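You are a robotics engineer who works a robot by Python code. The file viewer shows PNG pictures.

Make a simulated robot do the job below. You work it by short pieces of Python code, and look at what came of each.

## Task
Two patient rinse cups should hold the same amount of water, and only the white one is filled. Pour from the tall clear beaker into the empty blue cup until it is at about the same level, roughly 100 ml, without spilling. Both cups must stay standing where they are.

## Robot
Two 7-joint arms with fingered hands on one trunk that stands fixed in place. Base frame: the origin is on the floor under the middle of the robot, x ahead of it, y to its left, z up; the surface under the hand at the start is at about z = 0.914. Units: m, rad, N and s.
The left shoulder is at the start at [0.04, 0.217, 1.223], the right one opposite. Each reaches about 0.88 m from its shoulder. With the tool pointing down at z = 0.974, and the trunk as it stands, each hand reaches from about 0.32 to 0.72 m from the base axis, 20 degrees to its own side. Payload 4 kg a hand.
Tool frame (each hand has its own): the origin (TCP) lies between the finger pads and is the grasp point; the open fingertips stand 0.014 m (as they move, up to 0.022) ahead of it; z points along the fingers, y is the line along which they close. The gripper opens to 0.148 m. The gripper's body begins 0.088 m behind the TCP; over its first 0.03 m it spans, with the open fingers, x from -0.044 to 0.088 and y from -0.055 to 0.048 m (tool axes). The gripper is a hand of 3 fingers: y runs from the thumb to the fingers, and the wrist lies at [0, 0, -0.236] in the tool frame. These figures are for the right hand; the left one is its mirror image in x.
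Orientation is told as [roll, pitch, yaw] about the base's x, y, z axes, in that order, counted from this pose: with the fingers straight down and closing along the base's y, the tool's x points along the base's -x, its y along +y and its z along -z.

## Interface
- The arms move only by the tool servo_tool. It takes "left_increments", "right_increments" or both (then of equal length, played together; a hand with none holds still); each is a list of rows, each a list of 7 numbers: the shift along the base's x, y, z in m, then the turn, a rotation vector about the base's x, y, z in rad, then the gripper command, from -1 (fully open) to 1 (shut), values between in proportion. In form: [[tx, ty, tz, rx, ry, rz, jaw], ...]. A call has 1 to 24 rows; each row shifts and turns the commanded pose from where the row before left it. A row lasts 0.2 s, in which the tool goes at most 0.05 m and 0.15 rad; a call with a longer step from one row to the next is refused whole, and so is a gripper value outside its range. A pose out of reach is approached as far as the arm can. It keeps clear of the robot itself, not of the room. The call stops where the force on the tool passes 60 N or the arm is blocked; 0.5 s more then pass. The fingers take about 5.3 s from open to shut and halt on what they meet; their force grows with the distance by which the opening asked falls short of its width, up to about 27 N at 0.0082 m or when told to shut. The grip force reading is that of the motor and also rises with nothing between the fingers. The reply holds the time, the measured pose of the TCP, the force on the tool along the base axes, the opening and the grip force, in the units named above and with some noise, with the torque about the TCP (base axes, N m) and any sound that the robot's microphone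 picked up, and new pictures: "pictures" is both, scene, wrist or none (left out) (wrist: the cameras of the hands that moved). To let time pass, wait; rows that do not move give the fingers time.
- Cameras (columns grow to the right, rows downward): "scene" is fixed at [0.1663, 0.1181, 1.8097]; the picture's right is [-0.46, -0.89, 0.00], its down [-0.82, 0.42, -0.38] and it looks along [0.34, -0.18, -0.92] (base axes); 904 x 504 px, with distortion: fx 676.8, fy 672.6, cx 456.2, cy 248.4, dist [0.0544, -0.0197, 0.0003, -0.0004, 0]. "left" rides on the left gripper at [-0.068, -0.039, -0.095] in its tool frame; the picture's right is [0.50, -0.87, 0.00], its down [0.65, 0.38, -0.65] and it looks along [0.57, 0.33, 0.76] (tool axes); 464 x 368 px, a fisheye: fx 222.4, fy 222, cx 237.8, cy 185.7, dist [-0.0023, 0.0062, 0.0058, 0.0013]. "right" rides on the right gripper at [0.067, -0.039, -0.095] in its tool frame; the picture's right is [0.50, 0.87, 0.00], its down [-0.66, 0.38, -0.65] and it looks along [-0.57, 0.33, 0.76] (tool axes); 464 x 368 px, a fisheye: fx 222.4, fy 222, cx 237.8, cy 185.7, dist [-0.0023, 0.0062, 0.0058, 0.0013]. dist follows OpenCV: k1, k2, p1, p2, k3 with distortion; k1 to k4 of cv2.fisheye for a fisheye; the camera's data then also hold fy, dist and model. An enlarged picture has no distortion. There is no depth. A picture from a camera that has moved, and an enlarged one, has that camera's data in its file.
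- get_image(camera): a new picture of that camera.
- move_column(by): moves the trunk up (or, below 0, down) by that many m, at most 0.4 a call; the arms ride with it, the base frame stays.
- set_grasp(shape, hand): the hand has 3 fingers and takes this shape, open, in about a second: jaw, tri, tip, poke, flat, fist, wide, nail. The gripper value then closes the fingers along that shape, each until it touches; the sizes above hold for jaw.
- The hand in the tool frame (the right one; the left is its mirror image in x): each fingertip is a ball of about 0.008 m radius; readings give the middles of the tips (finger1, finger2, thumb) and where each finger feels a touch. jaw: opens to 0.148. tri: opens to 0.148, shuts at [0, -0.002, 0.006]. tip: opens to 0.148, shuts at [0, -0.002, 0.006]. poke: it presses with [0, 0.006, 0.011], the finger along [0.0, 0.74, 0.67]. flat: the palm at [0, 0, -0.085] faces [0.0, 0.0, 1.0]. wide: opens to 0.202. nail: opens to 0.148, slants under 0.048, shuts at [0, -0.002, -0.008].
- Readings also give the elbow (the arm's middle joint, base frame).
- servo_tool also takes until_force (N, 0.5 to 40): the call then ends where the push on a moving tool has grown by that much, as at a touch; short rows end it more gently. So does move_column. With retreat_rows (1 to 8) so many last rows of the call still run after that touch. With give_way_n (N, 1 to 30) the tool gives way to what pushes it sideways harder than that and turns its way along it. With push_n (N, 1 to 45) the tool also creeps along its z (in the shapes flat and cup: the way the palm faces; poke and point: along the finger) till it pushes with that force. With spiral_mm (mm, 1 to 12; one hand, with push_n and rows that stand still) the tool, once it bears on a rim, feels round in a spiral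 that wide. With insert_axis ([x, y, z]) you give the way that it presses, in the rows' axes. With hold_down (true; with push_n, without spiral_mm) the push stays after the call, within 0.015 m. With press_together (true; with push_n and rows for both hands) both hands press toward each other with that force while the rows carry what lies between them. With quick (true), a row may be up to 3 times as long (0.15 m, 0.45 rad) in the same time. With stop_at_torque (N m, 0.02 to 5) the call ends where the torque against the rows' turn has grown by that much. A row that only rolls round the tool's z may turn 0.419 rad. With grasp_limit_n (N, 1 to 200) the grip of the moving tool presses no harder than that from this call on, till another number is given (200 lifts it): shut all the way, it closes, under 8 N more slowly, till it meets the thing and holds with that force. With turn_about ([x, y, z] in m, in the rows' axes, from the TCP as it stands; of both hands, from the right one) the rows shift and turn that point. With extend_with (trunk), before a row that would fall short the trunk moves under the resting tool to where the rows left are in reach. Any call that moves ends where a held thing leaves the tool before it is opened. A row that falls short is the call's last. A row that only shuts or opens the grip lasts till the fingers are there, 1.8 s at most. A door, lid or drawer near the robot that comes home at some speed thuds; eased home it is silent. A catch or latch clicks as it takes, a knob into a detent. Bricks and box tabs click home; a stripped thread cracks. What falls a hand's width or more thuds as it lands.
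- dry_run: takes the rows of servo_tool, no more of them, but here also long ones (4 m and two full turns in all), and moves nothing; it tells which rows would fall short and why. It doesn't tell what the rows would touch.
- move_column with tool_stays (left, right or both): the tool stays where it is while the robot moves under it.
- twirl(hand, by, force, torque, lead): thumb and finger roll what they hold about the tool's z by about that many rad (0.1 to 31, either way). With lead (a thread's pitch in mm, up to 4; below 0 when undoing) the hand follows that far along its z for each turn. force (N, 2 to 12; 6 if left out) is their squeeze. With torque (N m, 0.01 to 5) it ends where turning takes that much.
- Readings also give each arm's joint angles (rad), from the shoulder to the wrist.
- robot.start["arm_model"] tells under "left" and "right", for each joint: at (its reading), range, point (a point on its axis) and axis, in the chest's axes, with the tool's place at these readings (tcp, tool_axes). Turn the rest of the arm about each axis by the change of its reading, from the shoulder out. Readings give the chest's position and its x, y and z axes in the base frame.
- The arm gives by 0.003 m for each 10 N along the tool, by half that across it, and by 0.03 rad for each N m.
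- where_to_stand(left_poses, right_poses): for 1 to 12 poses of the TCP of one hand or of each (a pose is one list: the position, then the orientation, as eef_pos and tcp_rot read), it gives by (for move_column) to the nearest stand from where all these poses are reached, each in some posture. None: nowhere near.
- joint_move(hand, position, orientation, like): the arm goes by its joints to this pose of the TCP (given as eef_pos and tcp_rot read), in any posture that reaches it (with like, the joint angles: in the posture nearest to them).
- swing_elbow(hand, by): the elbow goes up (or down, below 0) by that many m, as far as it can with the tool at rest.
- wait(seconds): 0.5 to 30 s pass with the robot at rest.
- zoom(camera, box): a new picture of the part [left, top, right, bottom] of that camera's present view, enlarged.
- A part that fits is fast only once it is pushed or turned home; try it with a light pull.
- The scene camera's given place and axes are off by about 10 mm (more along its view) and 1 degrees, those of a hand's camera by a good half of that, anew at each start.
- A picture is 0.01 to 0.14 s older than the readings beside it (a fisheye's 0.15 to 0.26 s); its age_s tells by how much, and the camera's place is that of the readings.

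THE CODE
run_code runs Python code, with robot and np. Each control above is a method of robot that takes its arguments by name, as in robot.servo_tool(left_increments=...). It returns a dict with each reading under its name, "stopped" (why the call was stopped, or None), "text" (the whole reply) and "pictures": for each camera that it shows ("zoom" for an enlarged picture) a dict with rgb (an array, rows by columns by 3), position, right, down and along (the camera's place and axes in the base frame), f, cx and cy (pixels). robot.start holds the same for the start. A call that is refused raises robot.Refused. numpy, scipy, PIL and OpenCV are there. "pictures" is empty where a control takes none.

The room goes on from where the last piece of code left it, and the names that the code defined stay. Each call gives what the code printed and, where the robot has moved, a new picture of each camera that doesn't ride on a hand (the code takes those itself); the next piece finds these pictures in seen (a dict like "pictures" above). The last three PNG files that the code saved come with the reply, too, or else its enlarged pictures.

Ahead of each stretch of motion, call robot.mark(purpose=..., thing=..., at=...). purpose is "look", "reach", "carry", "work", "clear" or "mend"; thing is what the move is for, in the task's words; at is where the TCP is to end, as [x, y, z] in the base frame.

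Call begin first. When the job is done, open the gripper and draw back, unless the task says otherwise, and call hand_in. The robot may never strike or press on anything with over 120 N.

Request:
begin()

```text
The code runs in /workdir/runs/start0.
t: 0.0
left_eef_pos: [0.4856, 0.1588, 1.2913]
left_tcp_rot: [0.0, 0.0, 0.0]
left_contact_force: [-0.4, 0.7, -0.6]
left_torque: [-0.01, 0.01, 0.0]
left_grip_width: 0.148
left_grip_force: 0.1
left_shape: jaw
left_fingertips: [[-0.0708, 0.0412, 0.0055], [0.0709, 0.0409, 0.0063], [-0.0003, -0.0822, 0.0056]]
left_joint angles: [2.396, 0.435, -1.976, 1.37, -1.592, 2.131, -1.471]
left_elbow: [0.28, 0.3458, 1.4673]
right_eef_pos: [0.3459, -0.1675, 1.238]
right_tcp_rot: [0.0, 0.001, -0.001]
right_contact_force: [-0.2, -0.2, -0.3]
right_torque: [-0.01, 0.03, -0.01]
right_grip_width: 0.1479
right_grip_force: 0.2
right_shape: jaw
right_fingertips: [[0.071, 0.0404, 0.0063], [-0.0714, 0.0406, 0.0062], [0.0004, -0.082, 0.0059]]
right_joint angles: [2.028, 0.668, -1.239, 2.037, -1.901, 2.468, 2.155]
right_elbow: [0.3071, -0.4206, 1.3636]
trunk travel left (down, up): [-0.394, 0.112]
chest position: [0.0061, 0.0005, 1.2216]
chest axes: [[1.0, -0.0002, -0.0042], [0.0002, 1.0, 0.0003], [0.0042, -0.0003, 1.0]]
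at 0 s; pictures: scene
```

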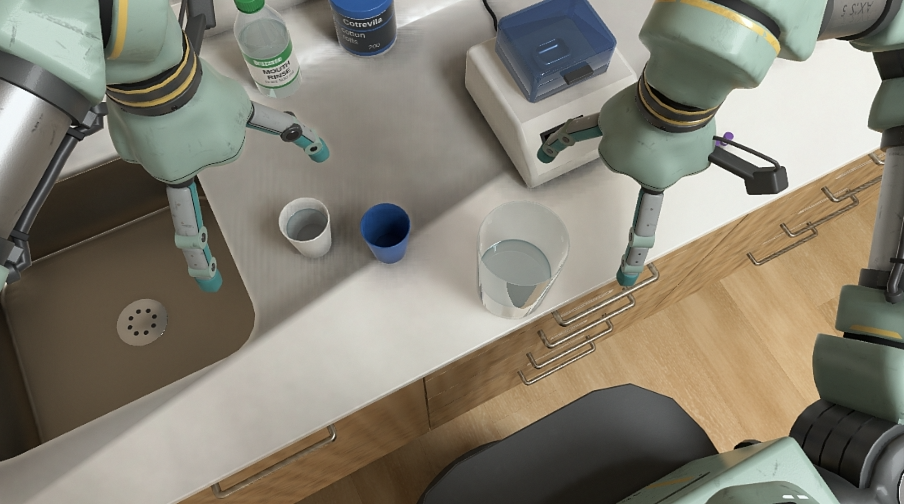

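```python
from PIL import Image
import cv2
print({k:v for k,v in robot.start.items() if k not in('pictures','text')})
def save(p,n,s=1):
    im=Image.fromarray(p['rgb'])
    if s!=1: im=im.resize((int(im.width*s),int(im.height*s)),Image.LANCZOS)
    im.save(n)
S=robot.start['pictures']['scene']
print({k:v for k,v in S.items() if k!='rgb'})
z1=robot.zoom(camera='scene',box=[265,170,425,290]); 
print(z1['text']); print({k:(v if k!='rgb' else v.shape) for k,v in z1['pictures']['zoom'].items()})
z2=robot.zoom(camera='scene',box=[440,185,600,335])
save(z1['pictures']['zoom'],'a.png');save(z2['pictures']['zoom'],'b.png')
l=robot.get_image(camera='left')['pictures']['left'];r=robot.get_image(camera='right')['pictures']['right']
Image.fromarray(np.hstack([l['rgb'],r['rgb']])).resize((1856,736)).save('c.png')
```

```text
{'stopped': None, 't': 0.0, 'left_eef_pos': [0.4856, 0.1588, 1.2913], 'left_tcp_rot': [0.0, 0.0, 0.0], 'left_contact_force': [-0.4, 0.7, -0.6], 'left_torque': [-0.01, 0.01, 0.0], 'left_grip_width': 0.148, 'left_grip_force': 0.1, 'left_shape': 'jaw', 'left_fingertips': [[-0.0708, 0.0412, 0.0055], [0.0709, 0.0409, 0.0063], [-0.0003, -0.0822, 0.0056]], 'left_joint angles': [2.396, 0.435, -1.976, 1.37, -1.592, 2.131, -1.471], 'left_elbow': [0.28, 0.3458, 1.4673], 'right_eef_pos': [0.3459, -0.1675, 1.238], 'right_tcp_rot': [0.0, 0.001, -0.001], 'right_contact_force': [-0.2, -0.2, -0.3], 'right_torque': [-0.01, 0.03, -0.01], 'right_grip_width': 0.1479, 'right_grip_force': 0.2, 'right_shape': 'jaw', 'right_fingertips': [[0.071, 0.0404, 0.0063], [-0.0714, 0.0406, 0.0062], [0.0004, -0.082, 0.0059]], 'right_joint angles': [2.028, 0.668, -1.239, 2.037, -1.901, 2.468, 2.155], 'right_elbow': [0.3071, -0.4206, 1.3636], 'trunk travel left (down, up)': [-0.394, 0.112], 'chest position':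 [0.0061, 0.0005, 1.2216], 'chest axes': [[1.0, -0.0002, -0.0042], [0.0002, 1.0, 0.0003], [0.0042, -0.0003, 1.0]], 'arm_model': {'left': {'at': [2.39704, 0.43459, -1.97536, 1.36973, -1.59139, 2.13175, -1.47166], 'range': [[-1.15192, 2.96706], [-0.40143, 2.56563], [-2.56563, 2.56563], [0.03491, 2.51327], [-2.86234, 2.86234], [-2.86234, 2.86234], [-3.00197, 3.00197]], 'point': [[0.0349, 0.1467, 0.0009], [0.0349, 0.2169, 0.0009], [0.1019, 0.2631, 0.0743], [0.2749, 0.3457, 0.2461], [0.3485, 0.298, 0.2793], [0.4737, 0.1595, 0.3084], [0.4741, 0.1595, 0.2534]], 'axis': [[0.0, -1.0, 0.0003], [-0.7383, 0.0002, 0.6745], [-0.6118, -0.4213, -0.6695], [0.5669, 0.3568, -0.7425], [-0.6627, 0.7329, -0.1539], [0.082, 0.8618, 0.5006], [-0.0076, 0.0002, 1.0]], 'slides': [False, False, False, False, False, False, False], 'tcp': [0.4755, 0.1595, 0.0727], 'tool_axes': [[-1.0, 0.0002, -0.0076], [0.0002, 1.0, -0.0002], [0.0076, -0.0002, -1.0]]}, 'right': {'at': [2.02737, 0.66794, -1.23936, 2.03697, -1.90136, 2.46772, 2.15478], 'range': [[-1.15192, 2.96706], [-0.40143, 2.56563], [-2.56563, 2.56563], [0.03491, 2.51327], [-2.86234, 2.86234], [-2.86234, 2.86234], [-3.00197, 3.00197]], 'point': [[0.0349, -0.1461, 0.001], [0.0349, -0.2162, 0.001], [0.1119, -0.2841, 0.0393], [0.3031, -0.4201, 0.1452], [0.3292, -0.343, 0.1919], [0.3336, -0.1651, 0.2553], [0.334, -0.1651, 0.2003]], 'axis': [[0.0, -1.0, 0.0003], [0.4447, -0.0002, -0.8957], [0.7032, -0.6192, 0.3493], [-0.601, -0.2553, 0.7574], [0.0233, 0.9416, 0.3358], [-0.4738, 0.7225, -0.5036], [0.007, -0.0001, -1.0]], 'slides': [False, False, False, False, False, False, False], 'tcp': [0.3353, -0.1651, 0.0196], 'tool_axes': [[-1.0, 0.0003, -0.007], [0.0003, 1.0, -0.0001], [0.007, -0.0001, -1.0]]}}}
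{'position': array([0.1663, 0.1181, 1.8097]), 'right': array([-0.4579, -0.889 ,  0.    ]), 'down': array([-0.821 ,  0.4228, -0.3837]), 'along': array([ 0.3411, -0.1757, -0.9235]), 'f': 676.8, 'cx': 456.2, 'cy': 248.4, 'fy': 672.6, 'dist': array([ 0.0544, -0.0197,  0.0003, -0.0004,  0.    ]), 'model': 'radial', 'age_s': 0.038}
4.20 times; it has an f, cx and cy of its own
{'position': array([0.1663, 0.1181, 1.8097]), 'right': array([-0.4579, -0.889 ,  0.    ]), 'down': array([-0.821 ,  0.4228, -0.3837]), 'along': array([ 0.3411, -0.1757, -0.9235]), 'f': 2841.6, 'cx': 916.9, 'cy': 330.7, 'age_s': 0.038, 'rgb': (506, 904, 3)}
at 0 s; pictures: a.png, b.png, c.png
```

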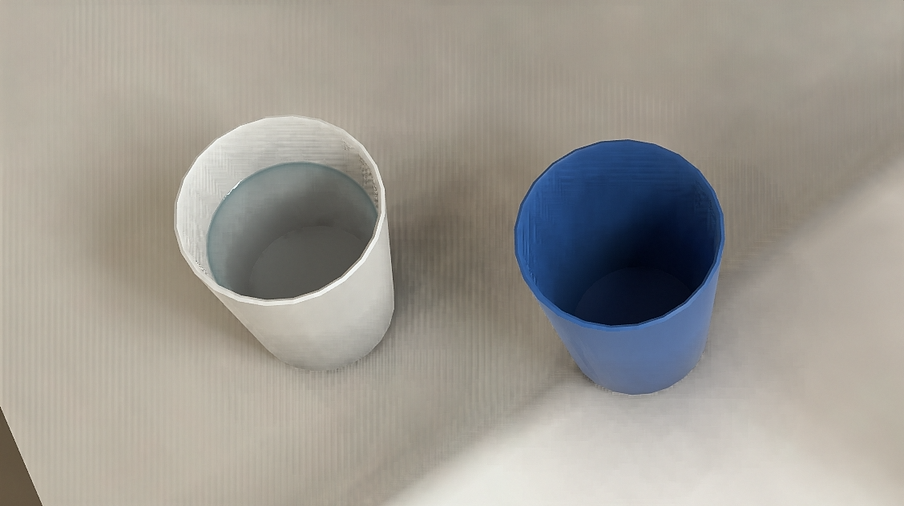

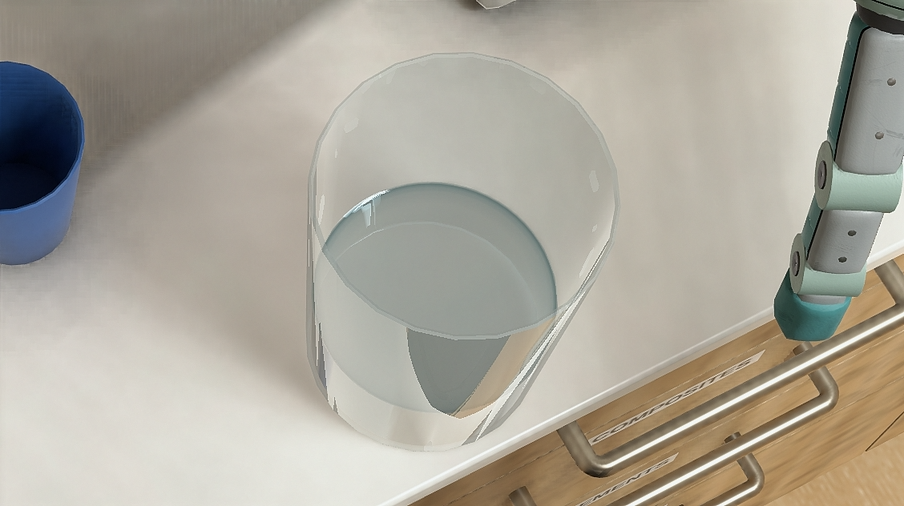

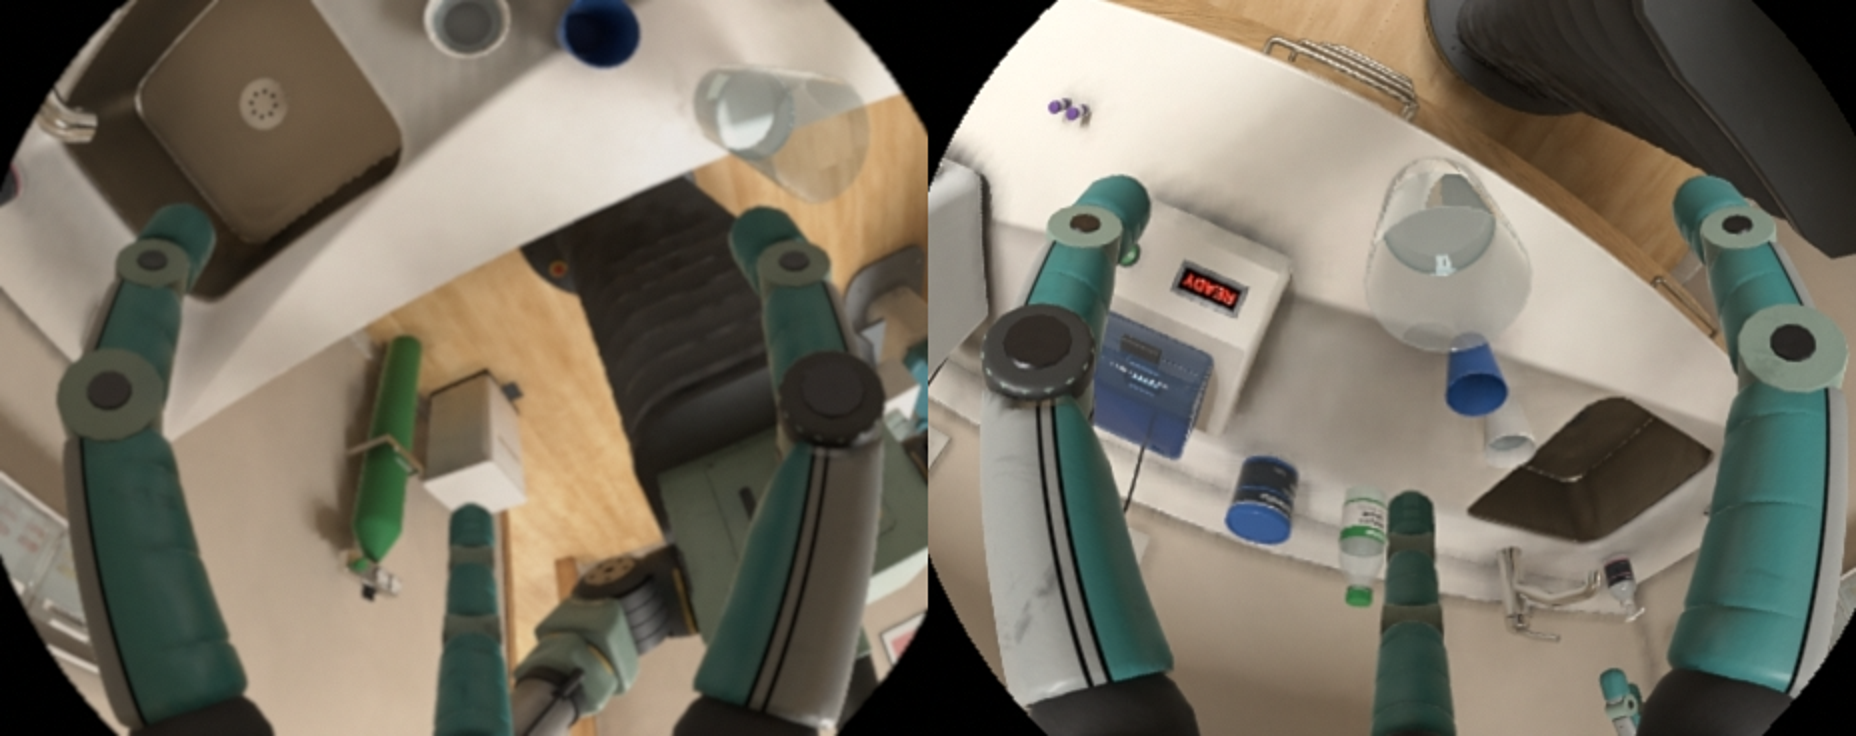

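```python
ZC=z1['pictures']['zoom'];ZB=z2['pictures']['zoom']
zl=robot.zoom(camera='left',box=[200,0,330,50])['pictures']['zoom']
zlb=robot.zoom(camera='left',box=[335,15,445,115])['pictures']['zoom']
zr=robot.zoom(camera='right',box=[200,65,330,240])['pictures']['zoom']
for p in (l,r,zl,zlb,zr): print({k:(v if k!='rgb' else v.shape) for k,v in p.items()})
save(zl,'a.png',2);save(zlb,'b.png',2);save(zr,'c.png',2)
```

```text
{'position': array([0.5553, 0.1185, 1.3849]), 'right': array([-4.998e-01, -8.661e-01,  2.000e-04]), 'down': array([-0.655 ,  0.3782,  0.6542]), 'along': array([-0.5667,  0.3269, -0.7563]), 'f': 222.4, 'cx': 237.8, 'cy': 185.7, 'fy': 222.0, 'dist': array([-0.0023,  0.0062,  0.0058,  0.0013]), 'model': 'fisheye', 'age_s': 0.179, 'rgb': (368, 464, 3)}
{'position': array([ 0.2775, -0.2033,  1.3349]), 'right': array([-0.4998,  0.8662,  0.0031]), 'down': array([0.6574, 0.3769, 0.6525]), 'along': array([ 0.5641,  0.3281, -0.7578]), 'f': 222.4, 'cx': 237.8, 'cy': 185.7, 'fy': 222.0, 'dist': array([-0.0023,  0.0062,  0.0058,  0.0013]), 'model': 'fisheye', 'age_s': 0.207, 'rgb': (368, 464, 3)}
{'position': array([0.5553, 0.1185, 1.3849]), 'right': array([-4.998e-01, -8.661e-01,  2.000e-04]), 'down': array([-0.655 ,  0.3782,  0.6542]), 'along': array([-0.5667,  0.3269, -0.7563]), 'f': 566.8, 'cx': 128.2, 'cy': 770.2, 'age_s': 0.179, 'rgb': (464, 464, 3)}
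{'position': array([0.5553, 0.1185, 1.3849]), 'right': array([-4.998e-01, -8.661e-01,  2.000e-04]), 'down': array([-0.655 ,  0.3782,  0.6542]), 'along': array([-0.5667,  0.3269, -0.7563]), 'f': 259.1, 'cx': -91.9, 'cy': 555.6, 'age_s': 0.179, 'rgb': (464, 464, 3)}
{'position': array([ 0.2775, -0.2033,  1.3349]), 'right': array([-0.4998,  0.8662,  0.0031]), 'down': array([0.6574, 0.3769, 0.6525]), 'along': array([ 0.5641,  0.3281, -0.7578]), 'f': 508.2, 'cx': 155.0, 'cy': 328.8, 'age_s': 0.207, 'rgb': (464, 464, 3)}
at 0 s; pictures: a.png, b.png, c.png
```

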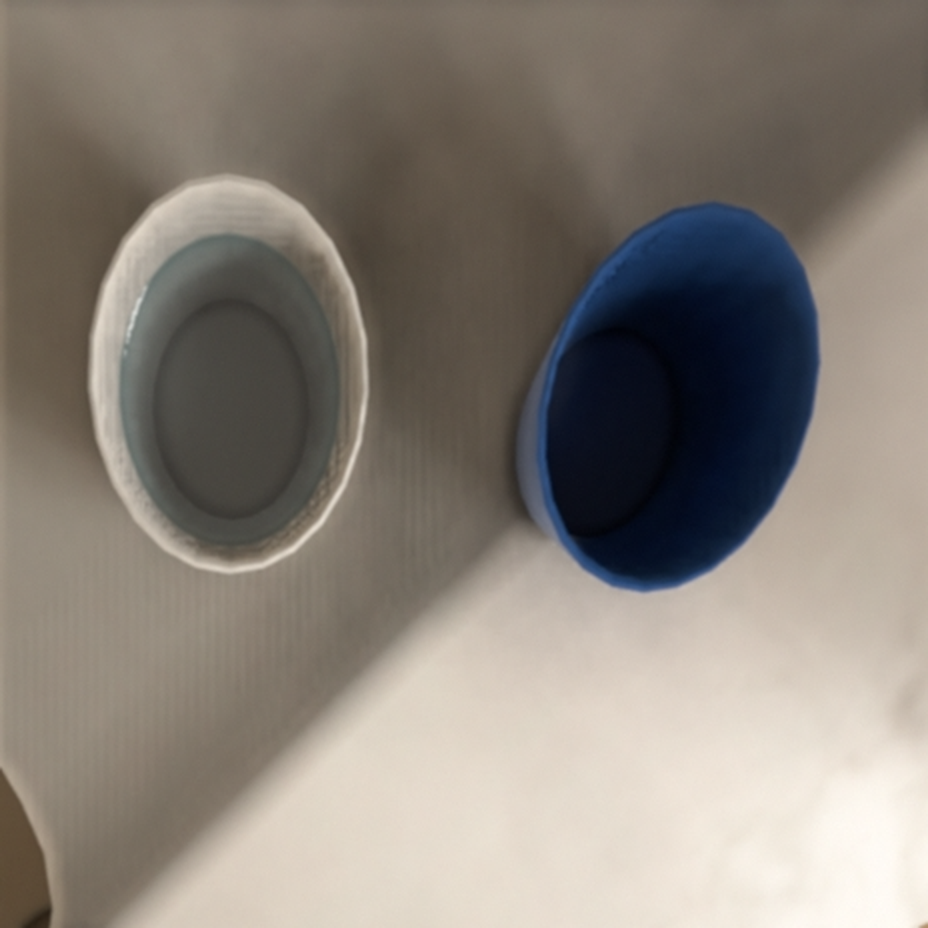

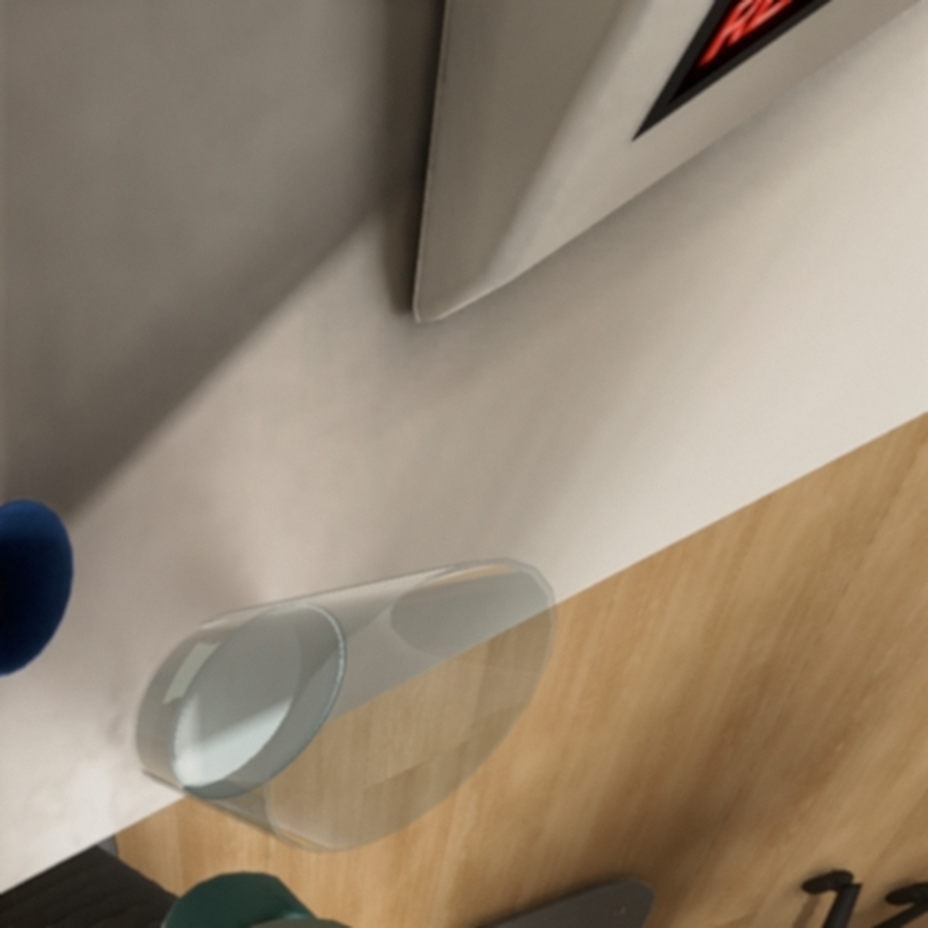

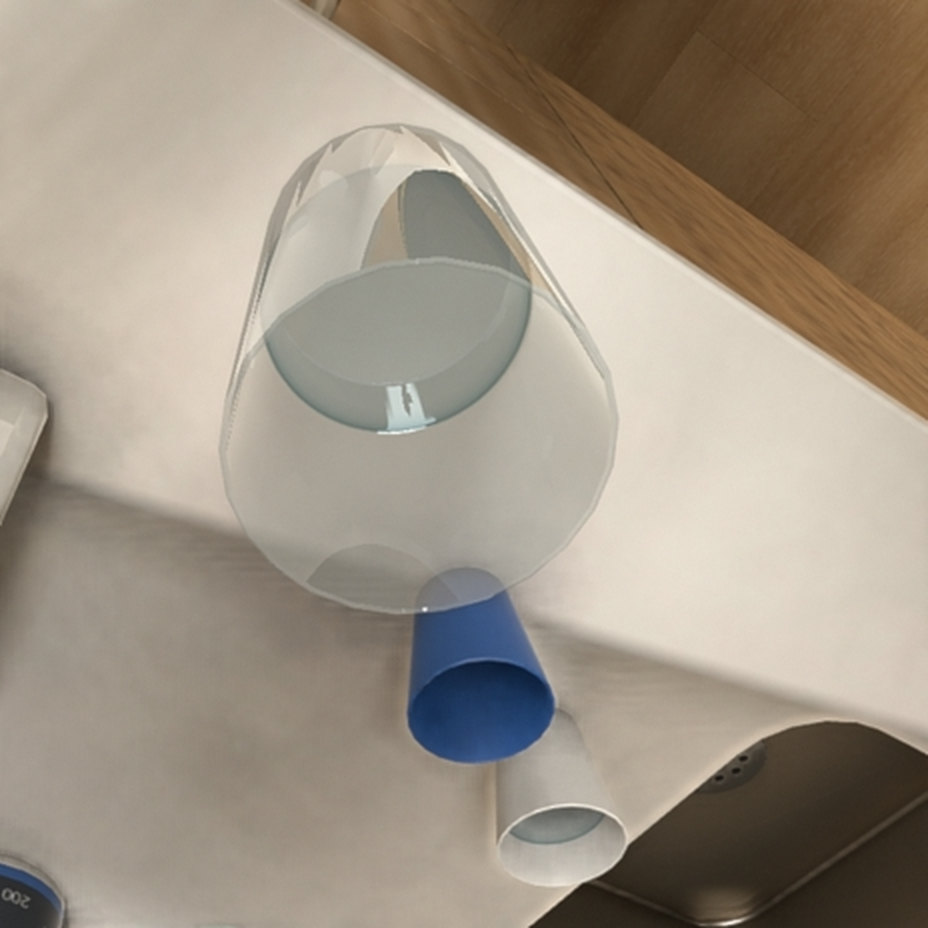

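```python
from scipy.optimize import least_squares
from scipy.spatial.transform import Rotation as Rot
def ray(p,u,v):
    d=p['along']+p['right']*(u-p['cx'])/p['f']+p['down']*(v-p['cy'])/p['f']
    return d/np.linalg.norm(d)
def hit(p,u,v,z):
    d=ray(p,u,v);return p['position']+d*(z-p['position'][2])/d[2]
def proj(p,X):
    X=np.atleast_2d(X)-p['position']
    x=X@p['right'];y=X@p['down'];z=X@p['along']
    if p.get('model')=='fisheye':
        rr=np.hypot(x,y);th=np.arctan2(rr,z);k=p['dist']
        td=th*(1+k[0]*th**2+k[1]*th**4+k[2]*th**6+k[3]*th**8)
        return np.c_[p['cx']+p['f']*td*x/rr,p['cy']+p['fy']*td*y/rr]
    x=x/z;y=y/z
    if p.get('model')=='radial':
        k=p['dist'];r2=x*x+y*y;g=1+k[0]*r2+k[1]*r2**2
        return np.c_[p['cx']+p['f']*x*g,p['cy']+p['fy']*y*g]
    return np.c_[p['cx']+p['f']*x,p['cy']+p['f']*y]
def circ(p,pts,z,s=1):
    P=np.array([hit(p,(u+.5)/s-.5,(v+.5)/s-.5,z)[:2] for u,v in pts])
    f=lambda q:np.linalg.norm(P-q[:2],axis=1)-q[2]
    o=least_squares(f,[*P.mean(0),.03]);return np.round(np.r_[o.x,np.std(o.fun)],4)
D={}
D['wr']=[(ZC,[(175,215),(180,187),(195,158),(215,139),(240,124),(270,116),(300,116),(328,123),(355,139),(375,163),(385,190),(385,217),(330,290),(300,301),(266,305),(235,299),(208,286),(188,264),(177,240)],1),
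 (zl,[(89,380),(95,310),(120,240),(160,197),(228,174),(275,184),(330,237),(358,300),(369,380),(360,455),(330,518),(290,558),(232,574),(170,555),(125,508),(97,445)],2),
 (zr,[(497,848),(510,822),(535,808),(570,803),(605,812),(627,840),(615,868),(585,882),(550,886),(515,876)],2)]
D['br']=[(ZC,[(515,235),(520,205),(535,179),(557,157),(587,144),(620,139),(652,143),(682,156),(705,178),(720,203),(725,230),(720,260),(705,287),(680,310),(648,324),(612,329),(577,324),(548,308),(527,286),(517,262)],1),
 (zl,[(712,202),(755,210),(790,240),(812,290),(820,355),(808,430),(780,500),(740,552),(690,583),(645,592),(600,579),(560,540),(538,460),(545,380),(570,312),(615,250),(670,211)],2),
 (zr,[(407,712),(420,682),(450,663),(485,657),(522,664),(548,686),(555,710),(542,738),(512,757),(475,763),(438,756),(413,736)],2)]
D['kr']=[(ZB,[(310,190),(316,145),(335,110),(367,79),(405,60),(447,52),(492,55),(535,70),(575,98),(603,135),(618,178),(619,215),(607,255),(580,298),(548,320),(505,337),(460,340),(415,331),(375,311),(340,282),(318,240)],1),
 (zr,[(220,455),(228,400),(255,340),(300,298),(360,266),(425,257),(490,264),(545,290),(590,338),(612,380),(619,420),(612,475),(580,530),(535,575),(480,603),(420,613),(360,607),(300,584),(255,545),(228,500)],2),
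 (zlb,[(553,595),(535,568),(500,558),(556,625),(545,670),(520,720),(480,770),(430,815),(380,843),(330,852),(290,845)],2)]
for k,v in D.items():
    for z in ([.98,.99,1.0,1.01] if k!='kr' else [1.06,1.08,1.09,1.1,1.11,1.12]):
        print(k,z,*[circ(p,pts,z,s) for p,pts,s in v])
print('wb',circ(ZC,[(275,356),(300,368),(330,371),(360,362),(383,342),(394,315)],.914))
print('bb',circ(ZC,[(582,372),(605,389),(635,394),(665,389),(690,373),(706,348)],.914),circ(zr,[(418,595),(430,578),(450,569),(470,567),(492,573),(508,592)],.914,2))
print('kb',circ(ZB,[(308,355),(318,390),(340,420),(370,440),(400,449),(435,451),(470,444),(500,428),(520,408)],.914),circ(zr,[(280,200),(303,162),(335,137),(365,127),(395,123),(430,130),(465,150),(492,180)],.914,2),circ(zlb,[(203,623),(170,652),(148,690),(136,730),(142,770)],.914,2))
```

```text
wr 0.98 [6.045e-01 1.231e-01 3.380e-02 2.000e-04] [5.867e-01 1.083e-01 3.540e-02 2.000e-04] [0.5912 0.1382 0.036  0.0013]
wr 0.99 [5.992e-01 1.231e-01 3.340e-02 2.000e-04] [5.860e-01 1.086e-01 3.450e-02 2.000e-04] [0.5824 0.1286 0.035  0.0013]
wr 1.0 [5.94e-01 1.23e-01 3.30e-02 2.00e-04] [5.852e-01 1.088e-01 3.360e-02 2.000e-04] [0.5736 0.119  0.034  0.0012]
wr 1.01 [5.887e-01 1.230e-01 3.260e-02 2.000e-04] [5.844e-01 1.091e-01 3.270e-02 2.000e-04] [0.5647 0.1093 0.033  0.0012]
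br 0.98 [5.467e-01 2.970e-02 3.370e-02 3.000e-04] [5.265e-01 1.200e-02 3.490e-02 2.000e-04] [0.531  0.039  0.0357 0.0007]
br 0.99 [5.421e-01 3.070e-02 3.330e-02 3.000e-04] [5.272e-01 1.460e-02 3.410e-02 2.000e-04] [0.5239 0.0322 0.0347 0.0006]
br 1.0 [5.376e-01 3.180e-02 3.290e-02 3.000e-04] [5.28e-01 1.72e-02 3.32e-02 2.00e-04] [0.5167 0.0254 0.0337 0.0006]
br 1.01 [5.33e-01 3.29e-02 3.25e-02 3.00e-04] [5.287e-01 1.990e-02 3.240e-02 2.000e-04] [0.5096 0.0186 0.0327 0.0006]
kr 1.06 [ 4.137e-01 -1.004e-01  5.610e-02  3.000e-04] [ 0.3959 -0.0962  0.0604  0.0005] [ 0.3865 -0.124   0.0587  0.0007]
kr 1.08 [ 4.071e-01 -9.460e-02  5.460e-02  3.000e-04] [ 0.3873 -0.104   0.056   0.0005] [ 0.3969 -0.109   0.0551  0.0007]
kr 1.09 [ 4.038e-01 -9.170e-02  5.380e-02  3.000e-04] [ 0.383  -0.1079  0.0538  0.0004] [ 0.4021 -0.1016  0.0533  0.0006]
kr 1.1 [ 4.005e-01 -8.880e-02  5.310e-02  3.000e-04] [ 0.3787 -0.1118  0.0516  0.0004] [ 0.4073 -0.0941  0.0515  0.0006]
kr 1.11 [ 3.972e-01 -8.580e-02  5.230e-02  3.000e-04] [ 0.3744 -0.1157  0.0494  0.0004] [ 0.4125 -0.0867  0.0497  0.0006]
kr 1.12 [ 3.939e-01 -8.290e-02  5.160e-02  3.000e-04] [ 0.3701 -0.1196  0.0472  0.0004] [ 0.4177 -0.0792  0.0479  0.0006]
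wb [5.974e-01 1.236e-01 2.380e-02 2.000e-04]
bb [5.419e-01 3.180e-02 2.470e-02 1.000e-04] [5.196e-01 2.920e-02 2.450e-02 2.000e-04]
kb [ 4.115e-01 -9.480e-02  4.900e-02  4.000e-04] [ 3.870e-01 -1.028e-01  4.810e-02  3.000e-04] [ 0.3926 -0.1171  0.0529  0.0004]
at 0 s; pictures: none, as the robot has not moved
```

```python
R0=np.diag([-1.,1,-1])
def Rtool(rpy): return Rot.from_euler('xyz',rpy).as_matrix()@R0
def tips(rd,h): return np.array(rd[h+'_eef_pos'])+np.array(rd[h+'_fingertips'])@Rtool(rd[h+'_tcp_rot']).T
TL=tips(robot.start,'left');TR=tips(robot.start,'right')
print(proj(S,TL),proj(S,TR))
tz=[];ims=[]
for X in (TL[1],TL[2],TR[0],TR[1]):
    u,v=proj(S,X)[0]
    p=robot.zoom(camera='scene',box=[int(u-42),int(v-42),int(u+42),int(v+42)])['pictures']['zoom'];tz.append(p)
    im=p['rgb'].copy();c=proj(p,X)[0];rad=.008*p['f']/((X-p['position'])@p['along'])
    cv2.circle(im,tuple(int(a) for a in c),int(rad),(255,0,0),1);print(c,rad,im.shape)
    ims.append(im[:500,200:700])
Image.fromarray(np.vstack([np.hstack(ims[:2]),np.hstack(ims[2:])])).save('a.png')
ims=[]
for p,T in ((l,TL),(r,TR)):
    im=cv2.resize(p['rgb'],None,fx=3,fy=3,interpolation=cv2.INTER_CUBIC)
    for X in np.vstack([TL,TR]):
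        c=(proj(p,X)[0]+.5)*3-.5;rad=3*.008*p['f']/np.linalg.norm(X-p['position'])
        cv2.circle(im,tuple(int(a) for a in c),int(rad),(255,0,0),1)
    ims.append(im)
Image.fromarray(ims[0]).save('b.png');Image.fromarray(ims[1]).save('c.png')
```

```text
[[170.98486599 153.00246434]
 [227.64067004 287.28594688]
 [332.45137691 159.77072402]] [[642.38271133 280.22014931]
 [561.58564433 158.90402706]
 [709.53165761 165.24778895]]
[454.17742809 254.72177082] 58.779798064544494 (506, 904, 3)
[453.91269185 257.49964808] 54.189363649672345 (506, 904, 3)
[454.39236466 254.2620944 ] 52.98694982751208 (506, 904, 3)
[455.54199014 258.65790878] 49.05113092201904 (506, 904, 3)
at 0 s; pictures: a.png, b.png, c.png
```

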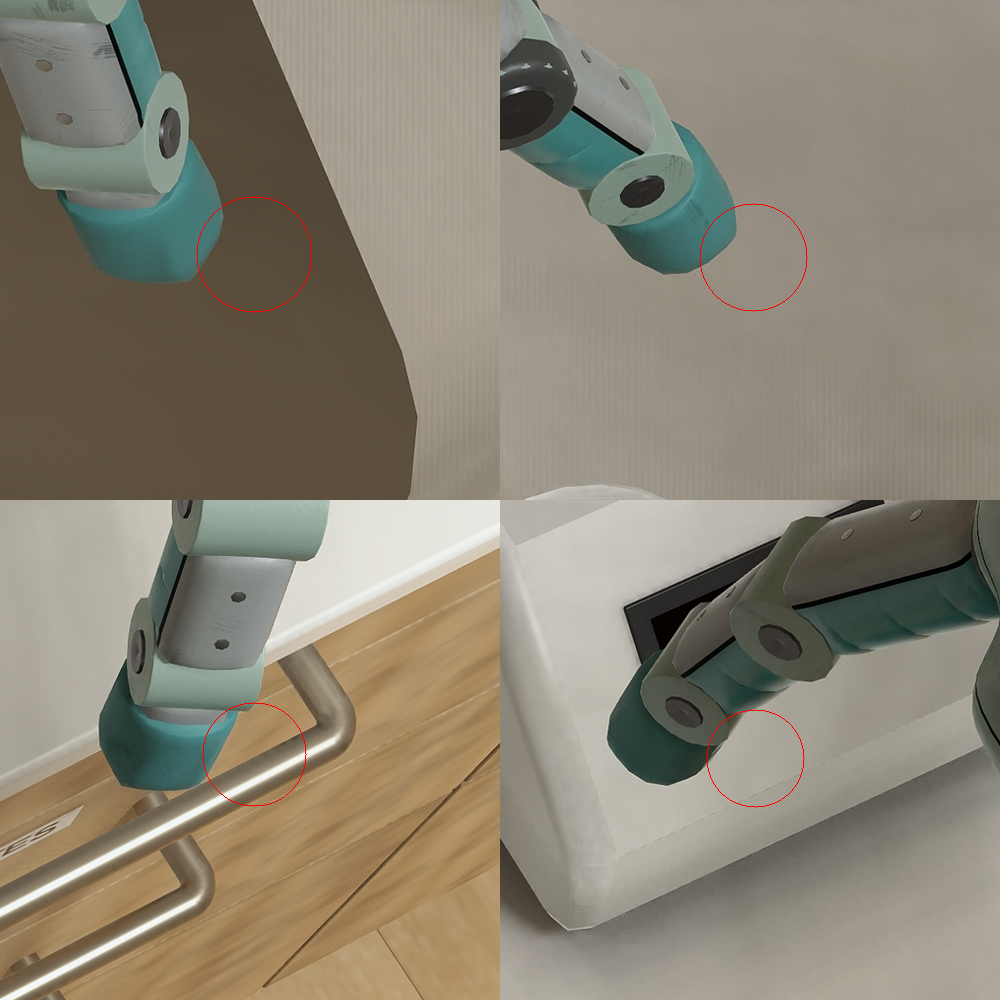

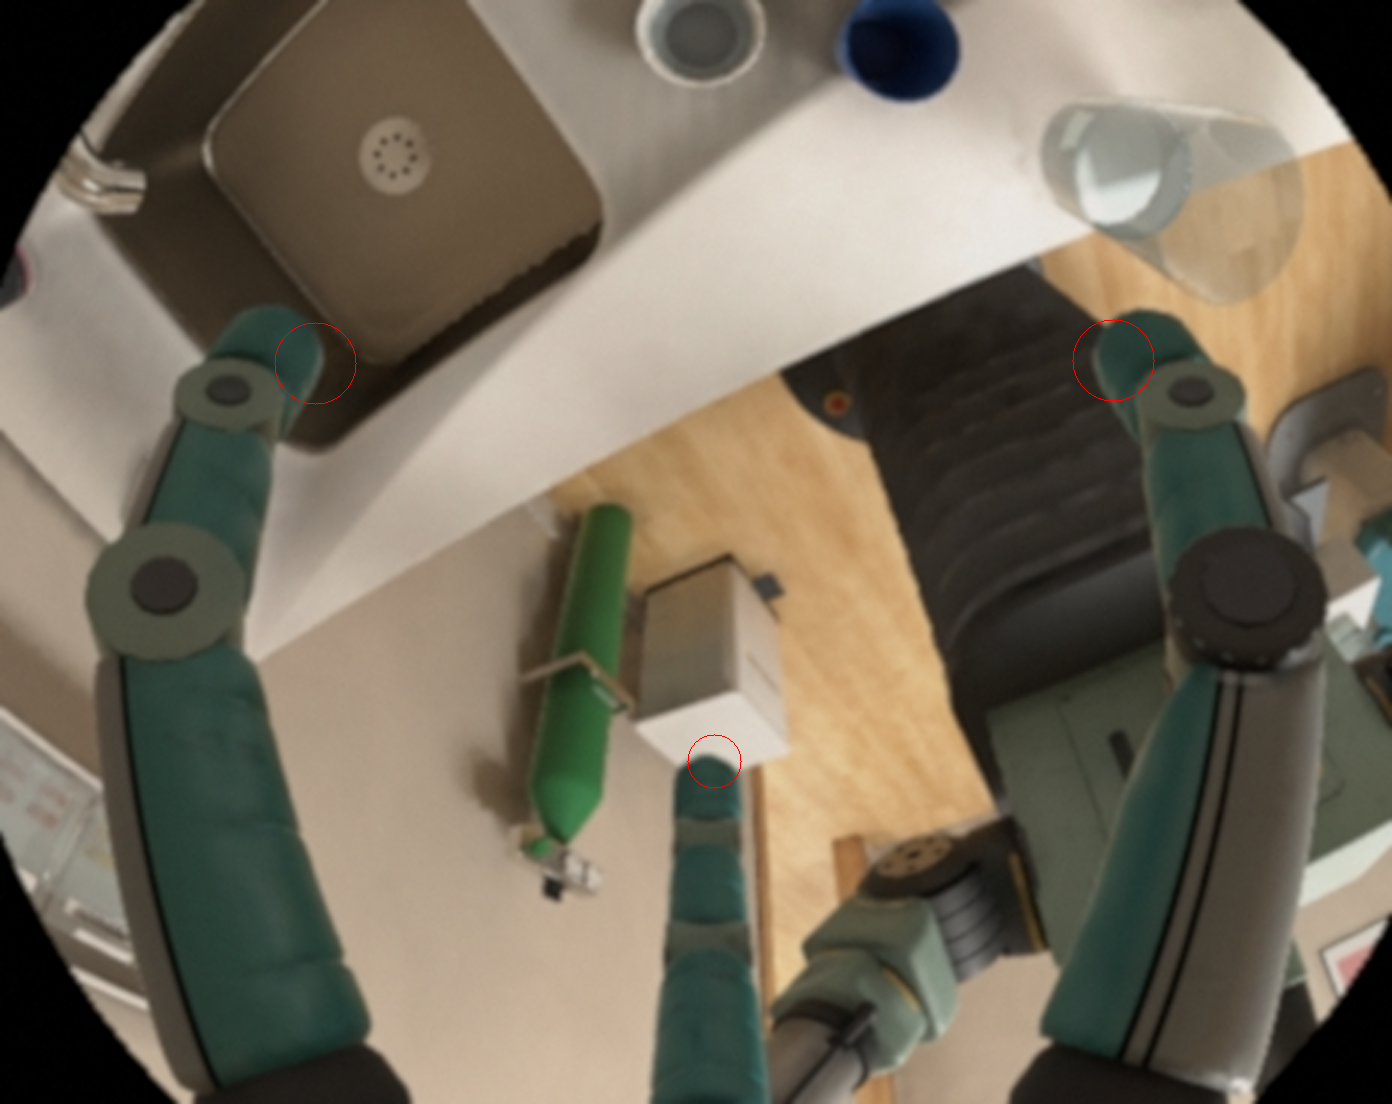

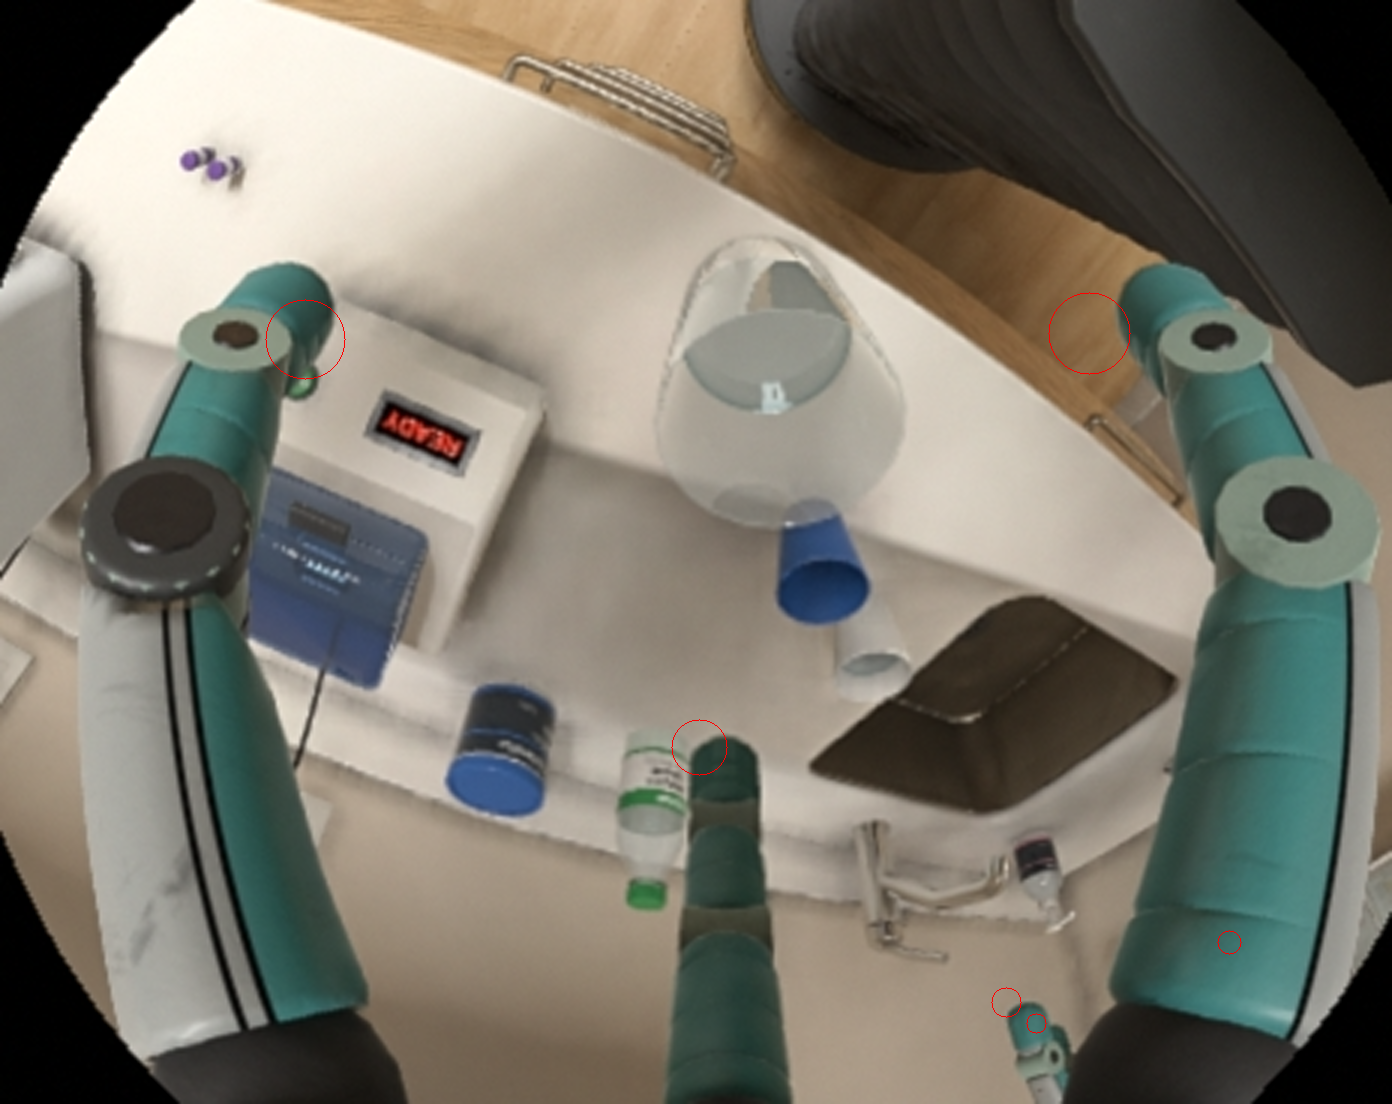

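```python
def corr(p,d):
    # d: shift (cam axes) and rotation (cam axes)
    A=np.c_[p['right'],p['down'],p['along']]
    q=dict(p);q['position']=p['position']+A@d[:3]
    B=A@Rot.from_rotvec(d[3:]).as_matrix()
    q['right'],q['down'],q['along']=B.T
    return q
cam={id(ZC):0,id(ZB):0,id(S):0,id(zl):1,id(zlb):1,id(l):1,id(zr):2,id(r):2}
for p in tz: cam[id(p)]=0
D['wb']=[(ZC,[(275,356),(300,368),(330,371),(360,362),(383,342),(394,315)],1)]
D['bb']=[(ZC,[(582,372),(605,389),(635,394),(665,389),(690,373),(706,348)],1),(zr,[(418,595),(430,578),(450,569),(470,567),(492,573),(508,592)],2)]
D['kb']=[(ZB,[(308,355),(318,390),(340,420),(370,440),(400,449),(435,451),(470,444),(500,428),(520,408)],1),(zr,[(280,200),(303,162),(335,137),(365,127),(395,123),(430,130),(465,150),(492,180)],2),(zlb,[(170,652),(148,690),(136,730),(142,770)],2)]
D['ww']=[(ZC,[(207,250),(213,218),(232,190),(260,170),(297,162),(330,167),(358,184),(376,208)],1),(zl,[(121,385),(130,320),(160,268),(195,242),(230,234),(275,250),(312,290),(335,350),(338,410),(320,480),(280,530),(232,546),(180,530),(140,475)],2)]
D['kw']=[(ZB,[(323,248),(345,215),(385,190),(430,182),(475,190),(515,213),(545,253),(557,300)],1),(zr,[(266,340),(290,385),(335,420),(395,434),(450,420),(500,380),(527,325)],2)]
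FO=[ # pic, hand, finger idx, kind, u,v
(tz[0],'left',1,'cap',345,215),(tz[0],'left',1,'h1',370,132),(tz[1],'left',2,'cap',375,210),(tz[1],'left',2,'h1',343,189),
(tz[2],'right',0,'cap',365,225),(tz[2],'right',0,'h1',337,150),(tz[3],'right',1,'cap',365,225),(tz[3],'right',1,'h1',384,211),(tz[3],'right',1,'h2',480,142)]
for p,h,i,k,u,v in [(l,'left',0,'h1',229,390),(l,'left',0,'h2',163,586),(l,'left',2,'h1',1192,391),(l,'left',0,'cap',270,355),(l,'left',2,'cap',1145,358),(l,'left',1,'cap',707,787),
 (r,'right',2,'h1',235,334),(r,'right',0,'h1',1213,336),(r,'right',0,'h2',1297,514),(r,'right',2,'cap',283,312),(r,'right',0,'cap',1168,312),(r,'right',1,'cap',724,770),(r,'left',2,'cap',1027,1021)]:
    FO.append((p,h,i,k,(u+.5)/3-.5,(v+.5)/3-.5))
def fpoint(h,i,off,campos):
    t=np.array([[.071,.041,.006],[-.071,.041,.006],[0,-.082,.006]])[i].copy()
    if h=='left': t[0]*=-1
    Rm=Rtool(robot.start[h+'_tcp_rot']);P=np.array(robot.start[h+'_eef_pos'])
    e=np.r_[t[:2]/np.linalg.norm(t[:2]),0];la=np.cross([0,0,1],e)
    X=P+Rm@(t+e*off[0]+np.array([0,0,off[1]]));la=Rm@la
    return X+la*off[2]*np.sign(la@(campos-X))
names='wx wy bx by kx ky z0 ch cr cb kh kr kb wl wall kl kwall cap0 cap1 h10 h11 h12 h20 h21 h22'.split()
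x0=np.r_[np.zeros(18),.585,.11,.525,.02,.395,-.1,.914,.085,.033,.024,.175,.054,.049,.06,.0015,.05,.002,.005,-.005,.012,-.02,.01,.015,-.05,.011]
def circles(g):
    z0=g['z0']
    return {'wr':(g['wx'],g['wy'],z0+g['ch'],g['cr']),'br':(g['bx'],g['by'],z0+g['ch'],g['cr']),'kr':(g['kx'],g['ky'],z0+g['kh'],g['kr']),
    'wb':(g['wx'],g['wy'],z0,g['cb']),'bb':(g['bx'],g['by'],z0,g['cb']),'kb':(g['kx'],g['ky'],z0,g['kb']),
    'ww':(g['wx'],g['wy'],z0+g['wl'],g['cb']+(g['cr']-g['cb'])*g['wl']/g['ch']-g['wall']),
    'kw':(g['kx'],g['ky'],z0+g['kl'],g['kb']+(g['kr']-g['kb'])*g['kl']/g['kh']-g['kwall'])}
def res(x):
    g=dict(zip(names,x[18:]));C=circles(g);o=[]
    for k,v in D.items():
        cx,cy,z,rr=C[k]
        for p,pts,s in v:
            q=corr(p,x[6*cam[id(p)]:][:6])
            P=np.array([hit(q,(u+.5)/s-.5,(w+.5)/s-.5,z)[:2] for u,w in pts])
            o+=list((np.hypot(P[:,0]-cx,P[:,1]-cy)-rr)/.0007)
    for p,h,i,k,u,v in FO:
        q=corr(p,x[6*cam[id(p)]:][:6])
        off=[g[k+'0'],g[k+'1'],g.get(k+'2',0)]
        X=fpoint(h,i,off,q['position'])
        o+=list((proj(q,X)[0]-[u,v])/q['f']*np.linalg.norm(X-q['position'])/(.002 if k=='cap' else .0008))
    o+=list(x[:6]/[.007,.007,.012,.012,.012,.012])+list(x[6:18]/np.tile([.004,.004,.006,.007,.007,.007],2))
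    o+=[(g['z0']-.914)/.002,(g['wall']-.0015)/.0007,(g['kwall']-.002)/.001]
    return np.array(o)
o=least_squares(res,x0,x_scale=.01);X=o.x
sd=np.sqrt(np.diag(np.linalg.inv(o.jac.T@o.jac)))
print(np.round(X[:18].reshape(3,6),4),o.cost,len(o.fun))
G=dict(zip(names,X[18:]))
for n,a,b in zip(names,X[18:],sd[18:]): print(n,round(a,4),round(b,4))
print(np.round(o.fun[-65:],1))
```

```text
[[ 0.0042  0.0043 -0.0017 -0.0015  0.0146 -0.0059]
 [ 0.0002 -0.0018  0.0084  0.0019  0.0067 -0.0065]
 [-0.0037  0.0006  0.0122 -0.0001 -0.0121 -0.0034]] 60.83586452641061 287
wx 0.582 0.0008
wy 0.1104 0.0007
bx 0.526 0.0007
by 0.0188 0.0006
kx 0.3969 0.0006
ky -0.1078 0.0005
z0 0.916 0.0018
ch 0.0787 0.0008
cr 0.0332 0.0001
cb 0.0241 0.0004
kh 0.1585 0.001
kr 0.0551 0.0002
kb 0.048 0.0003
wl 0.0546 0.0013
wall 0.0025 0.0003
kl 0.0554 0.0015
kwall 0.0024 0.0005
cap0 0.0015 0.0007
cap1 -0.002 0.0021
h10 -0.0031 0.0004
h11 -0.0233 0.0021
h12 0.0083 0.0005
h20 -0.0159 0.0009
h21 -0.057 0.0025
h22 0.0107 0.0016
[ 0.5  0.  -0.  -0.3  0.1  0.   0.1  0.4 -0.4  0.5  0.2 -0.2 -0.1 -0.1
 -0.5 -0.8  0.1  0.   0.2 -0.4 -0.1 -0.1 -0.5  0.6  0.3  0.3  0.2  0.6
  0.1  0.2 -0.1 -0.2  0.1 -0.1 -0.1  0.1 -0.3  0.2 -0.   0.4 -0.2 -0.2
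  0.3 -0.4  0.6  0.6 -0.1 -0.1  1.2 -0.5  0.  -0.4  1.4  0.3  1.  -0.9
 -0.9  0.2  2.  -0.  -1.7 -0.5  1.   1.4  0.4]
at 0 s; pictures: none, as the robot has not moved
```

```python
def ray(p,u,v):
    if p.get('model')=='fisheye':
        K=np.array([[p['f'],0,p['cx']],[0,p['fy'],p['cy']],[0,0,1.]])
        a,b=cv2.fisheye.undistortPoints(np.array([[[u,v]]],float),K,np.array(p['dist'],float))[0,0]
    elif p.get('model')=='radial':
        K=np.array([[p['f'],0,p['cx']],[0,p['fy'],p['cy']],[0,0,1.]])
        a,b=cv2.undistortPoints(np.array([[[u,v]]],float),K,np.array(p['dist'],float))[0,0]
    else: a,b=(u-p['cx'])/p['f'],(v-p['cy'])/p['f']
    d=p['along']+p['right']*a+p['down']*b
    return d/np.linalg.norm(d)
def tri(obs):
    A=np.zeros((3,3));b=np.zeros(3)
    for p,u,v in obs:
        d=ray(p,u,v);M=np.eye(3)-np.outer(d,d);A+=M;b+=M@p['position']
    P=np.linalg.solve(A,b)
    return np.round(P,3),round(max(np.linalg.norm(np.cross(P-p['position'],ray(p,u,v))) for p,u,v in obs),4)
DS,DL,DR=X[:6],X[6:12],X[12:18]
Sc,lc,rc=corr(S,DS),corr(l,DL),corr(r,DR)
for a,b in [((530,187),(543,388)),((521,120),(470,525)),((468,46),(437,652)),((531,100),(425,535)),((499,20),(378,688)),((250,2),(647,897)),((728,136),(217,170))]:
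    print(tri([(Sc,*a),(rc,b[0]/3,b[1]/3)]))
print('edge',hit(Sc,430,374,.914),hit(Sc,860,157,.914))
zm=robot.zoom(camera='scene',box=[440,0,680,200])['pictures']['zoom'];save(zm,'a.png')
zm2=robot.zoom(camera='right',box=[70,90,200,240])['pictures']['zoom'];save(zm2,'b.png',2)
def cap(th,r0=.0458,r1=.0527,H=.154):
    s=(np.arange(400)+.5)/400*H;rr=r0+(r1-r0)*s/H
    a=np.clip((r1-(H-s)/np.tan(th))/rr,-1,1)
    return np.sum(rr**2*(np.arccos(a)-a*np.sqrt(1-a*a)))*H/400*1e6
print('V0',np.pi*.047**2*.051*1e6)
for t in range(56,80,2): print(t,round(cap(np.radians(t))))
```

```text
(array([ 0.522, -0.209,  0.914]), np.float64(0.0005))
(array([ 0.582, -0.216,  1.007]), np.float64(0.0005))
(array([ 0.728, -0.209,  1.003]), np.float64(0.0026))
(array([ 0.601, -0.242,  1.012]), np.float64(0.001))
(array([ 0.7  , -0.239,  1.073]), np.float64(0.002))
(array([0.854, 0.05 , 1.101]), np.float64(0.0032))
(array([ 0.444, -0.477,  0.962]), np.float64(0.0104))
edge [0.3377474  0.04819657 0.914     ] [ 0.34140564 -0.67774711  0.914     ]
V0 353.9286867607725
56 557
58 512
60 466
62 419
64 373
66 328
68 285
70 243
72 204
74 166
76 131
78 99
at 0 s; pictures: a.png, b.png
```

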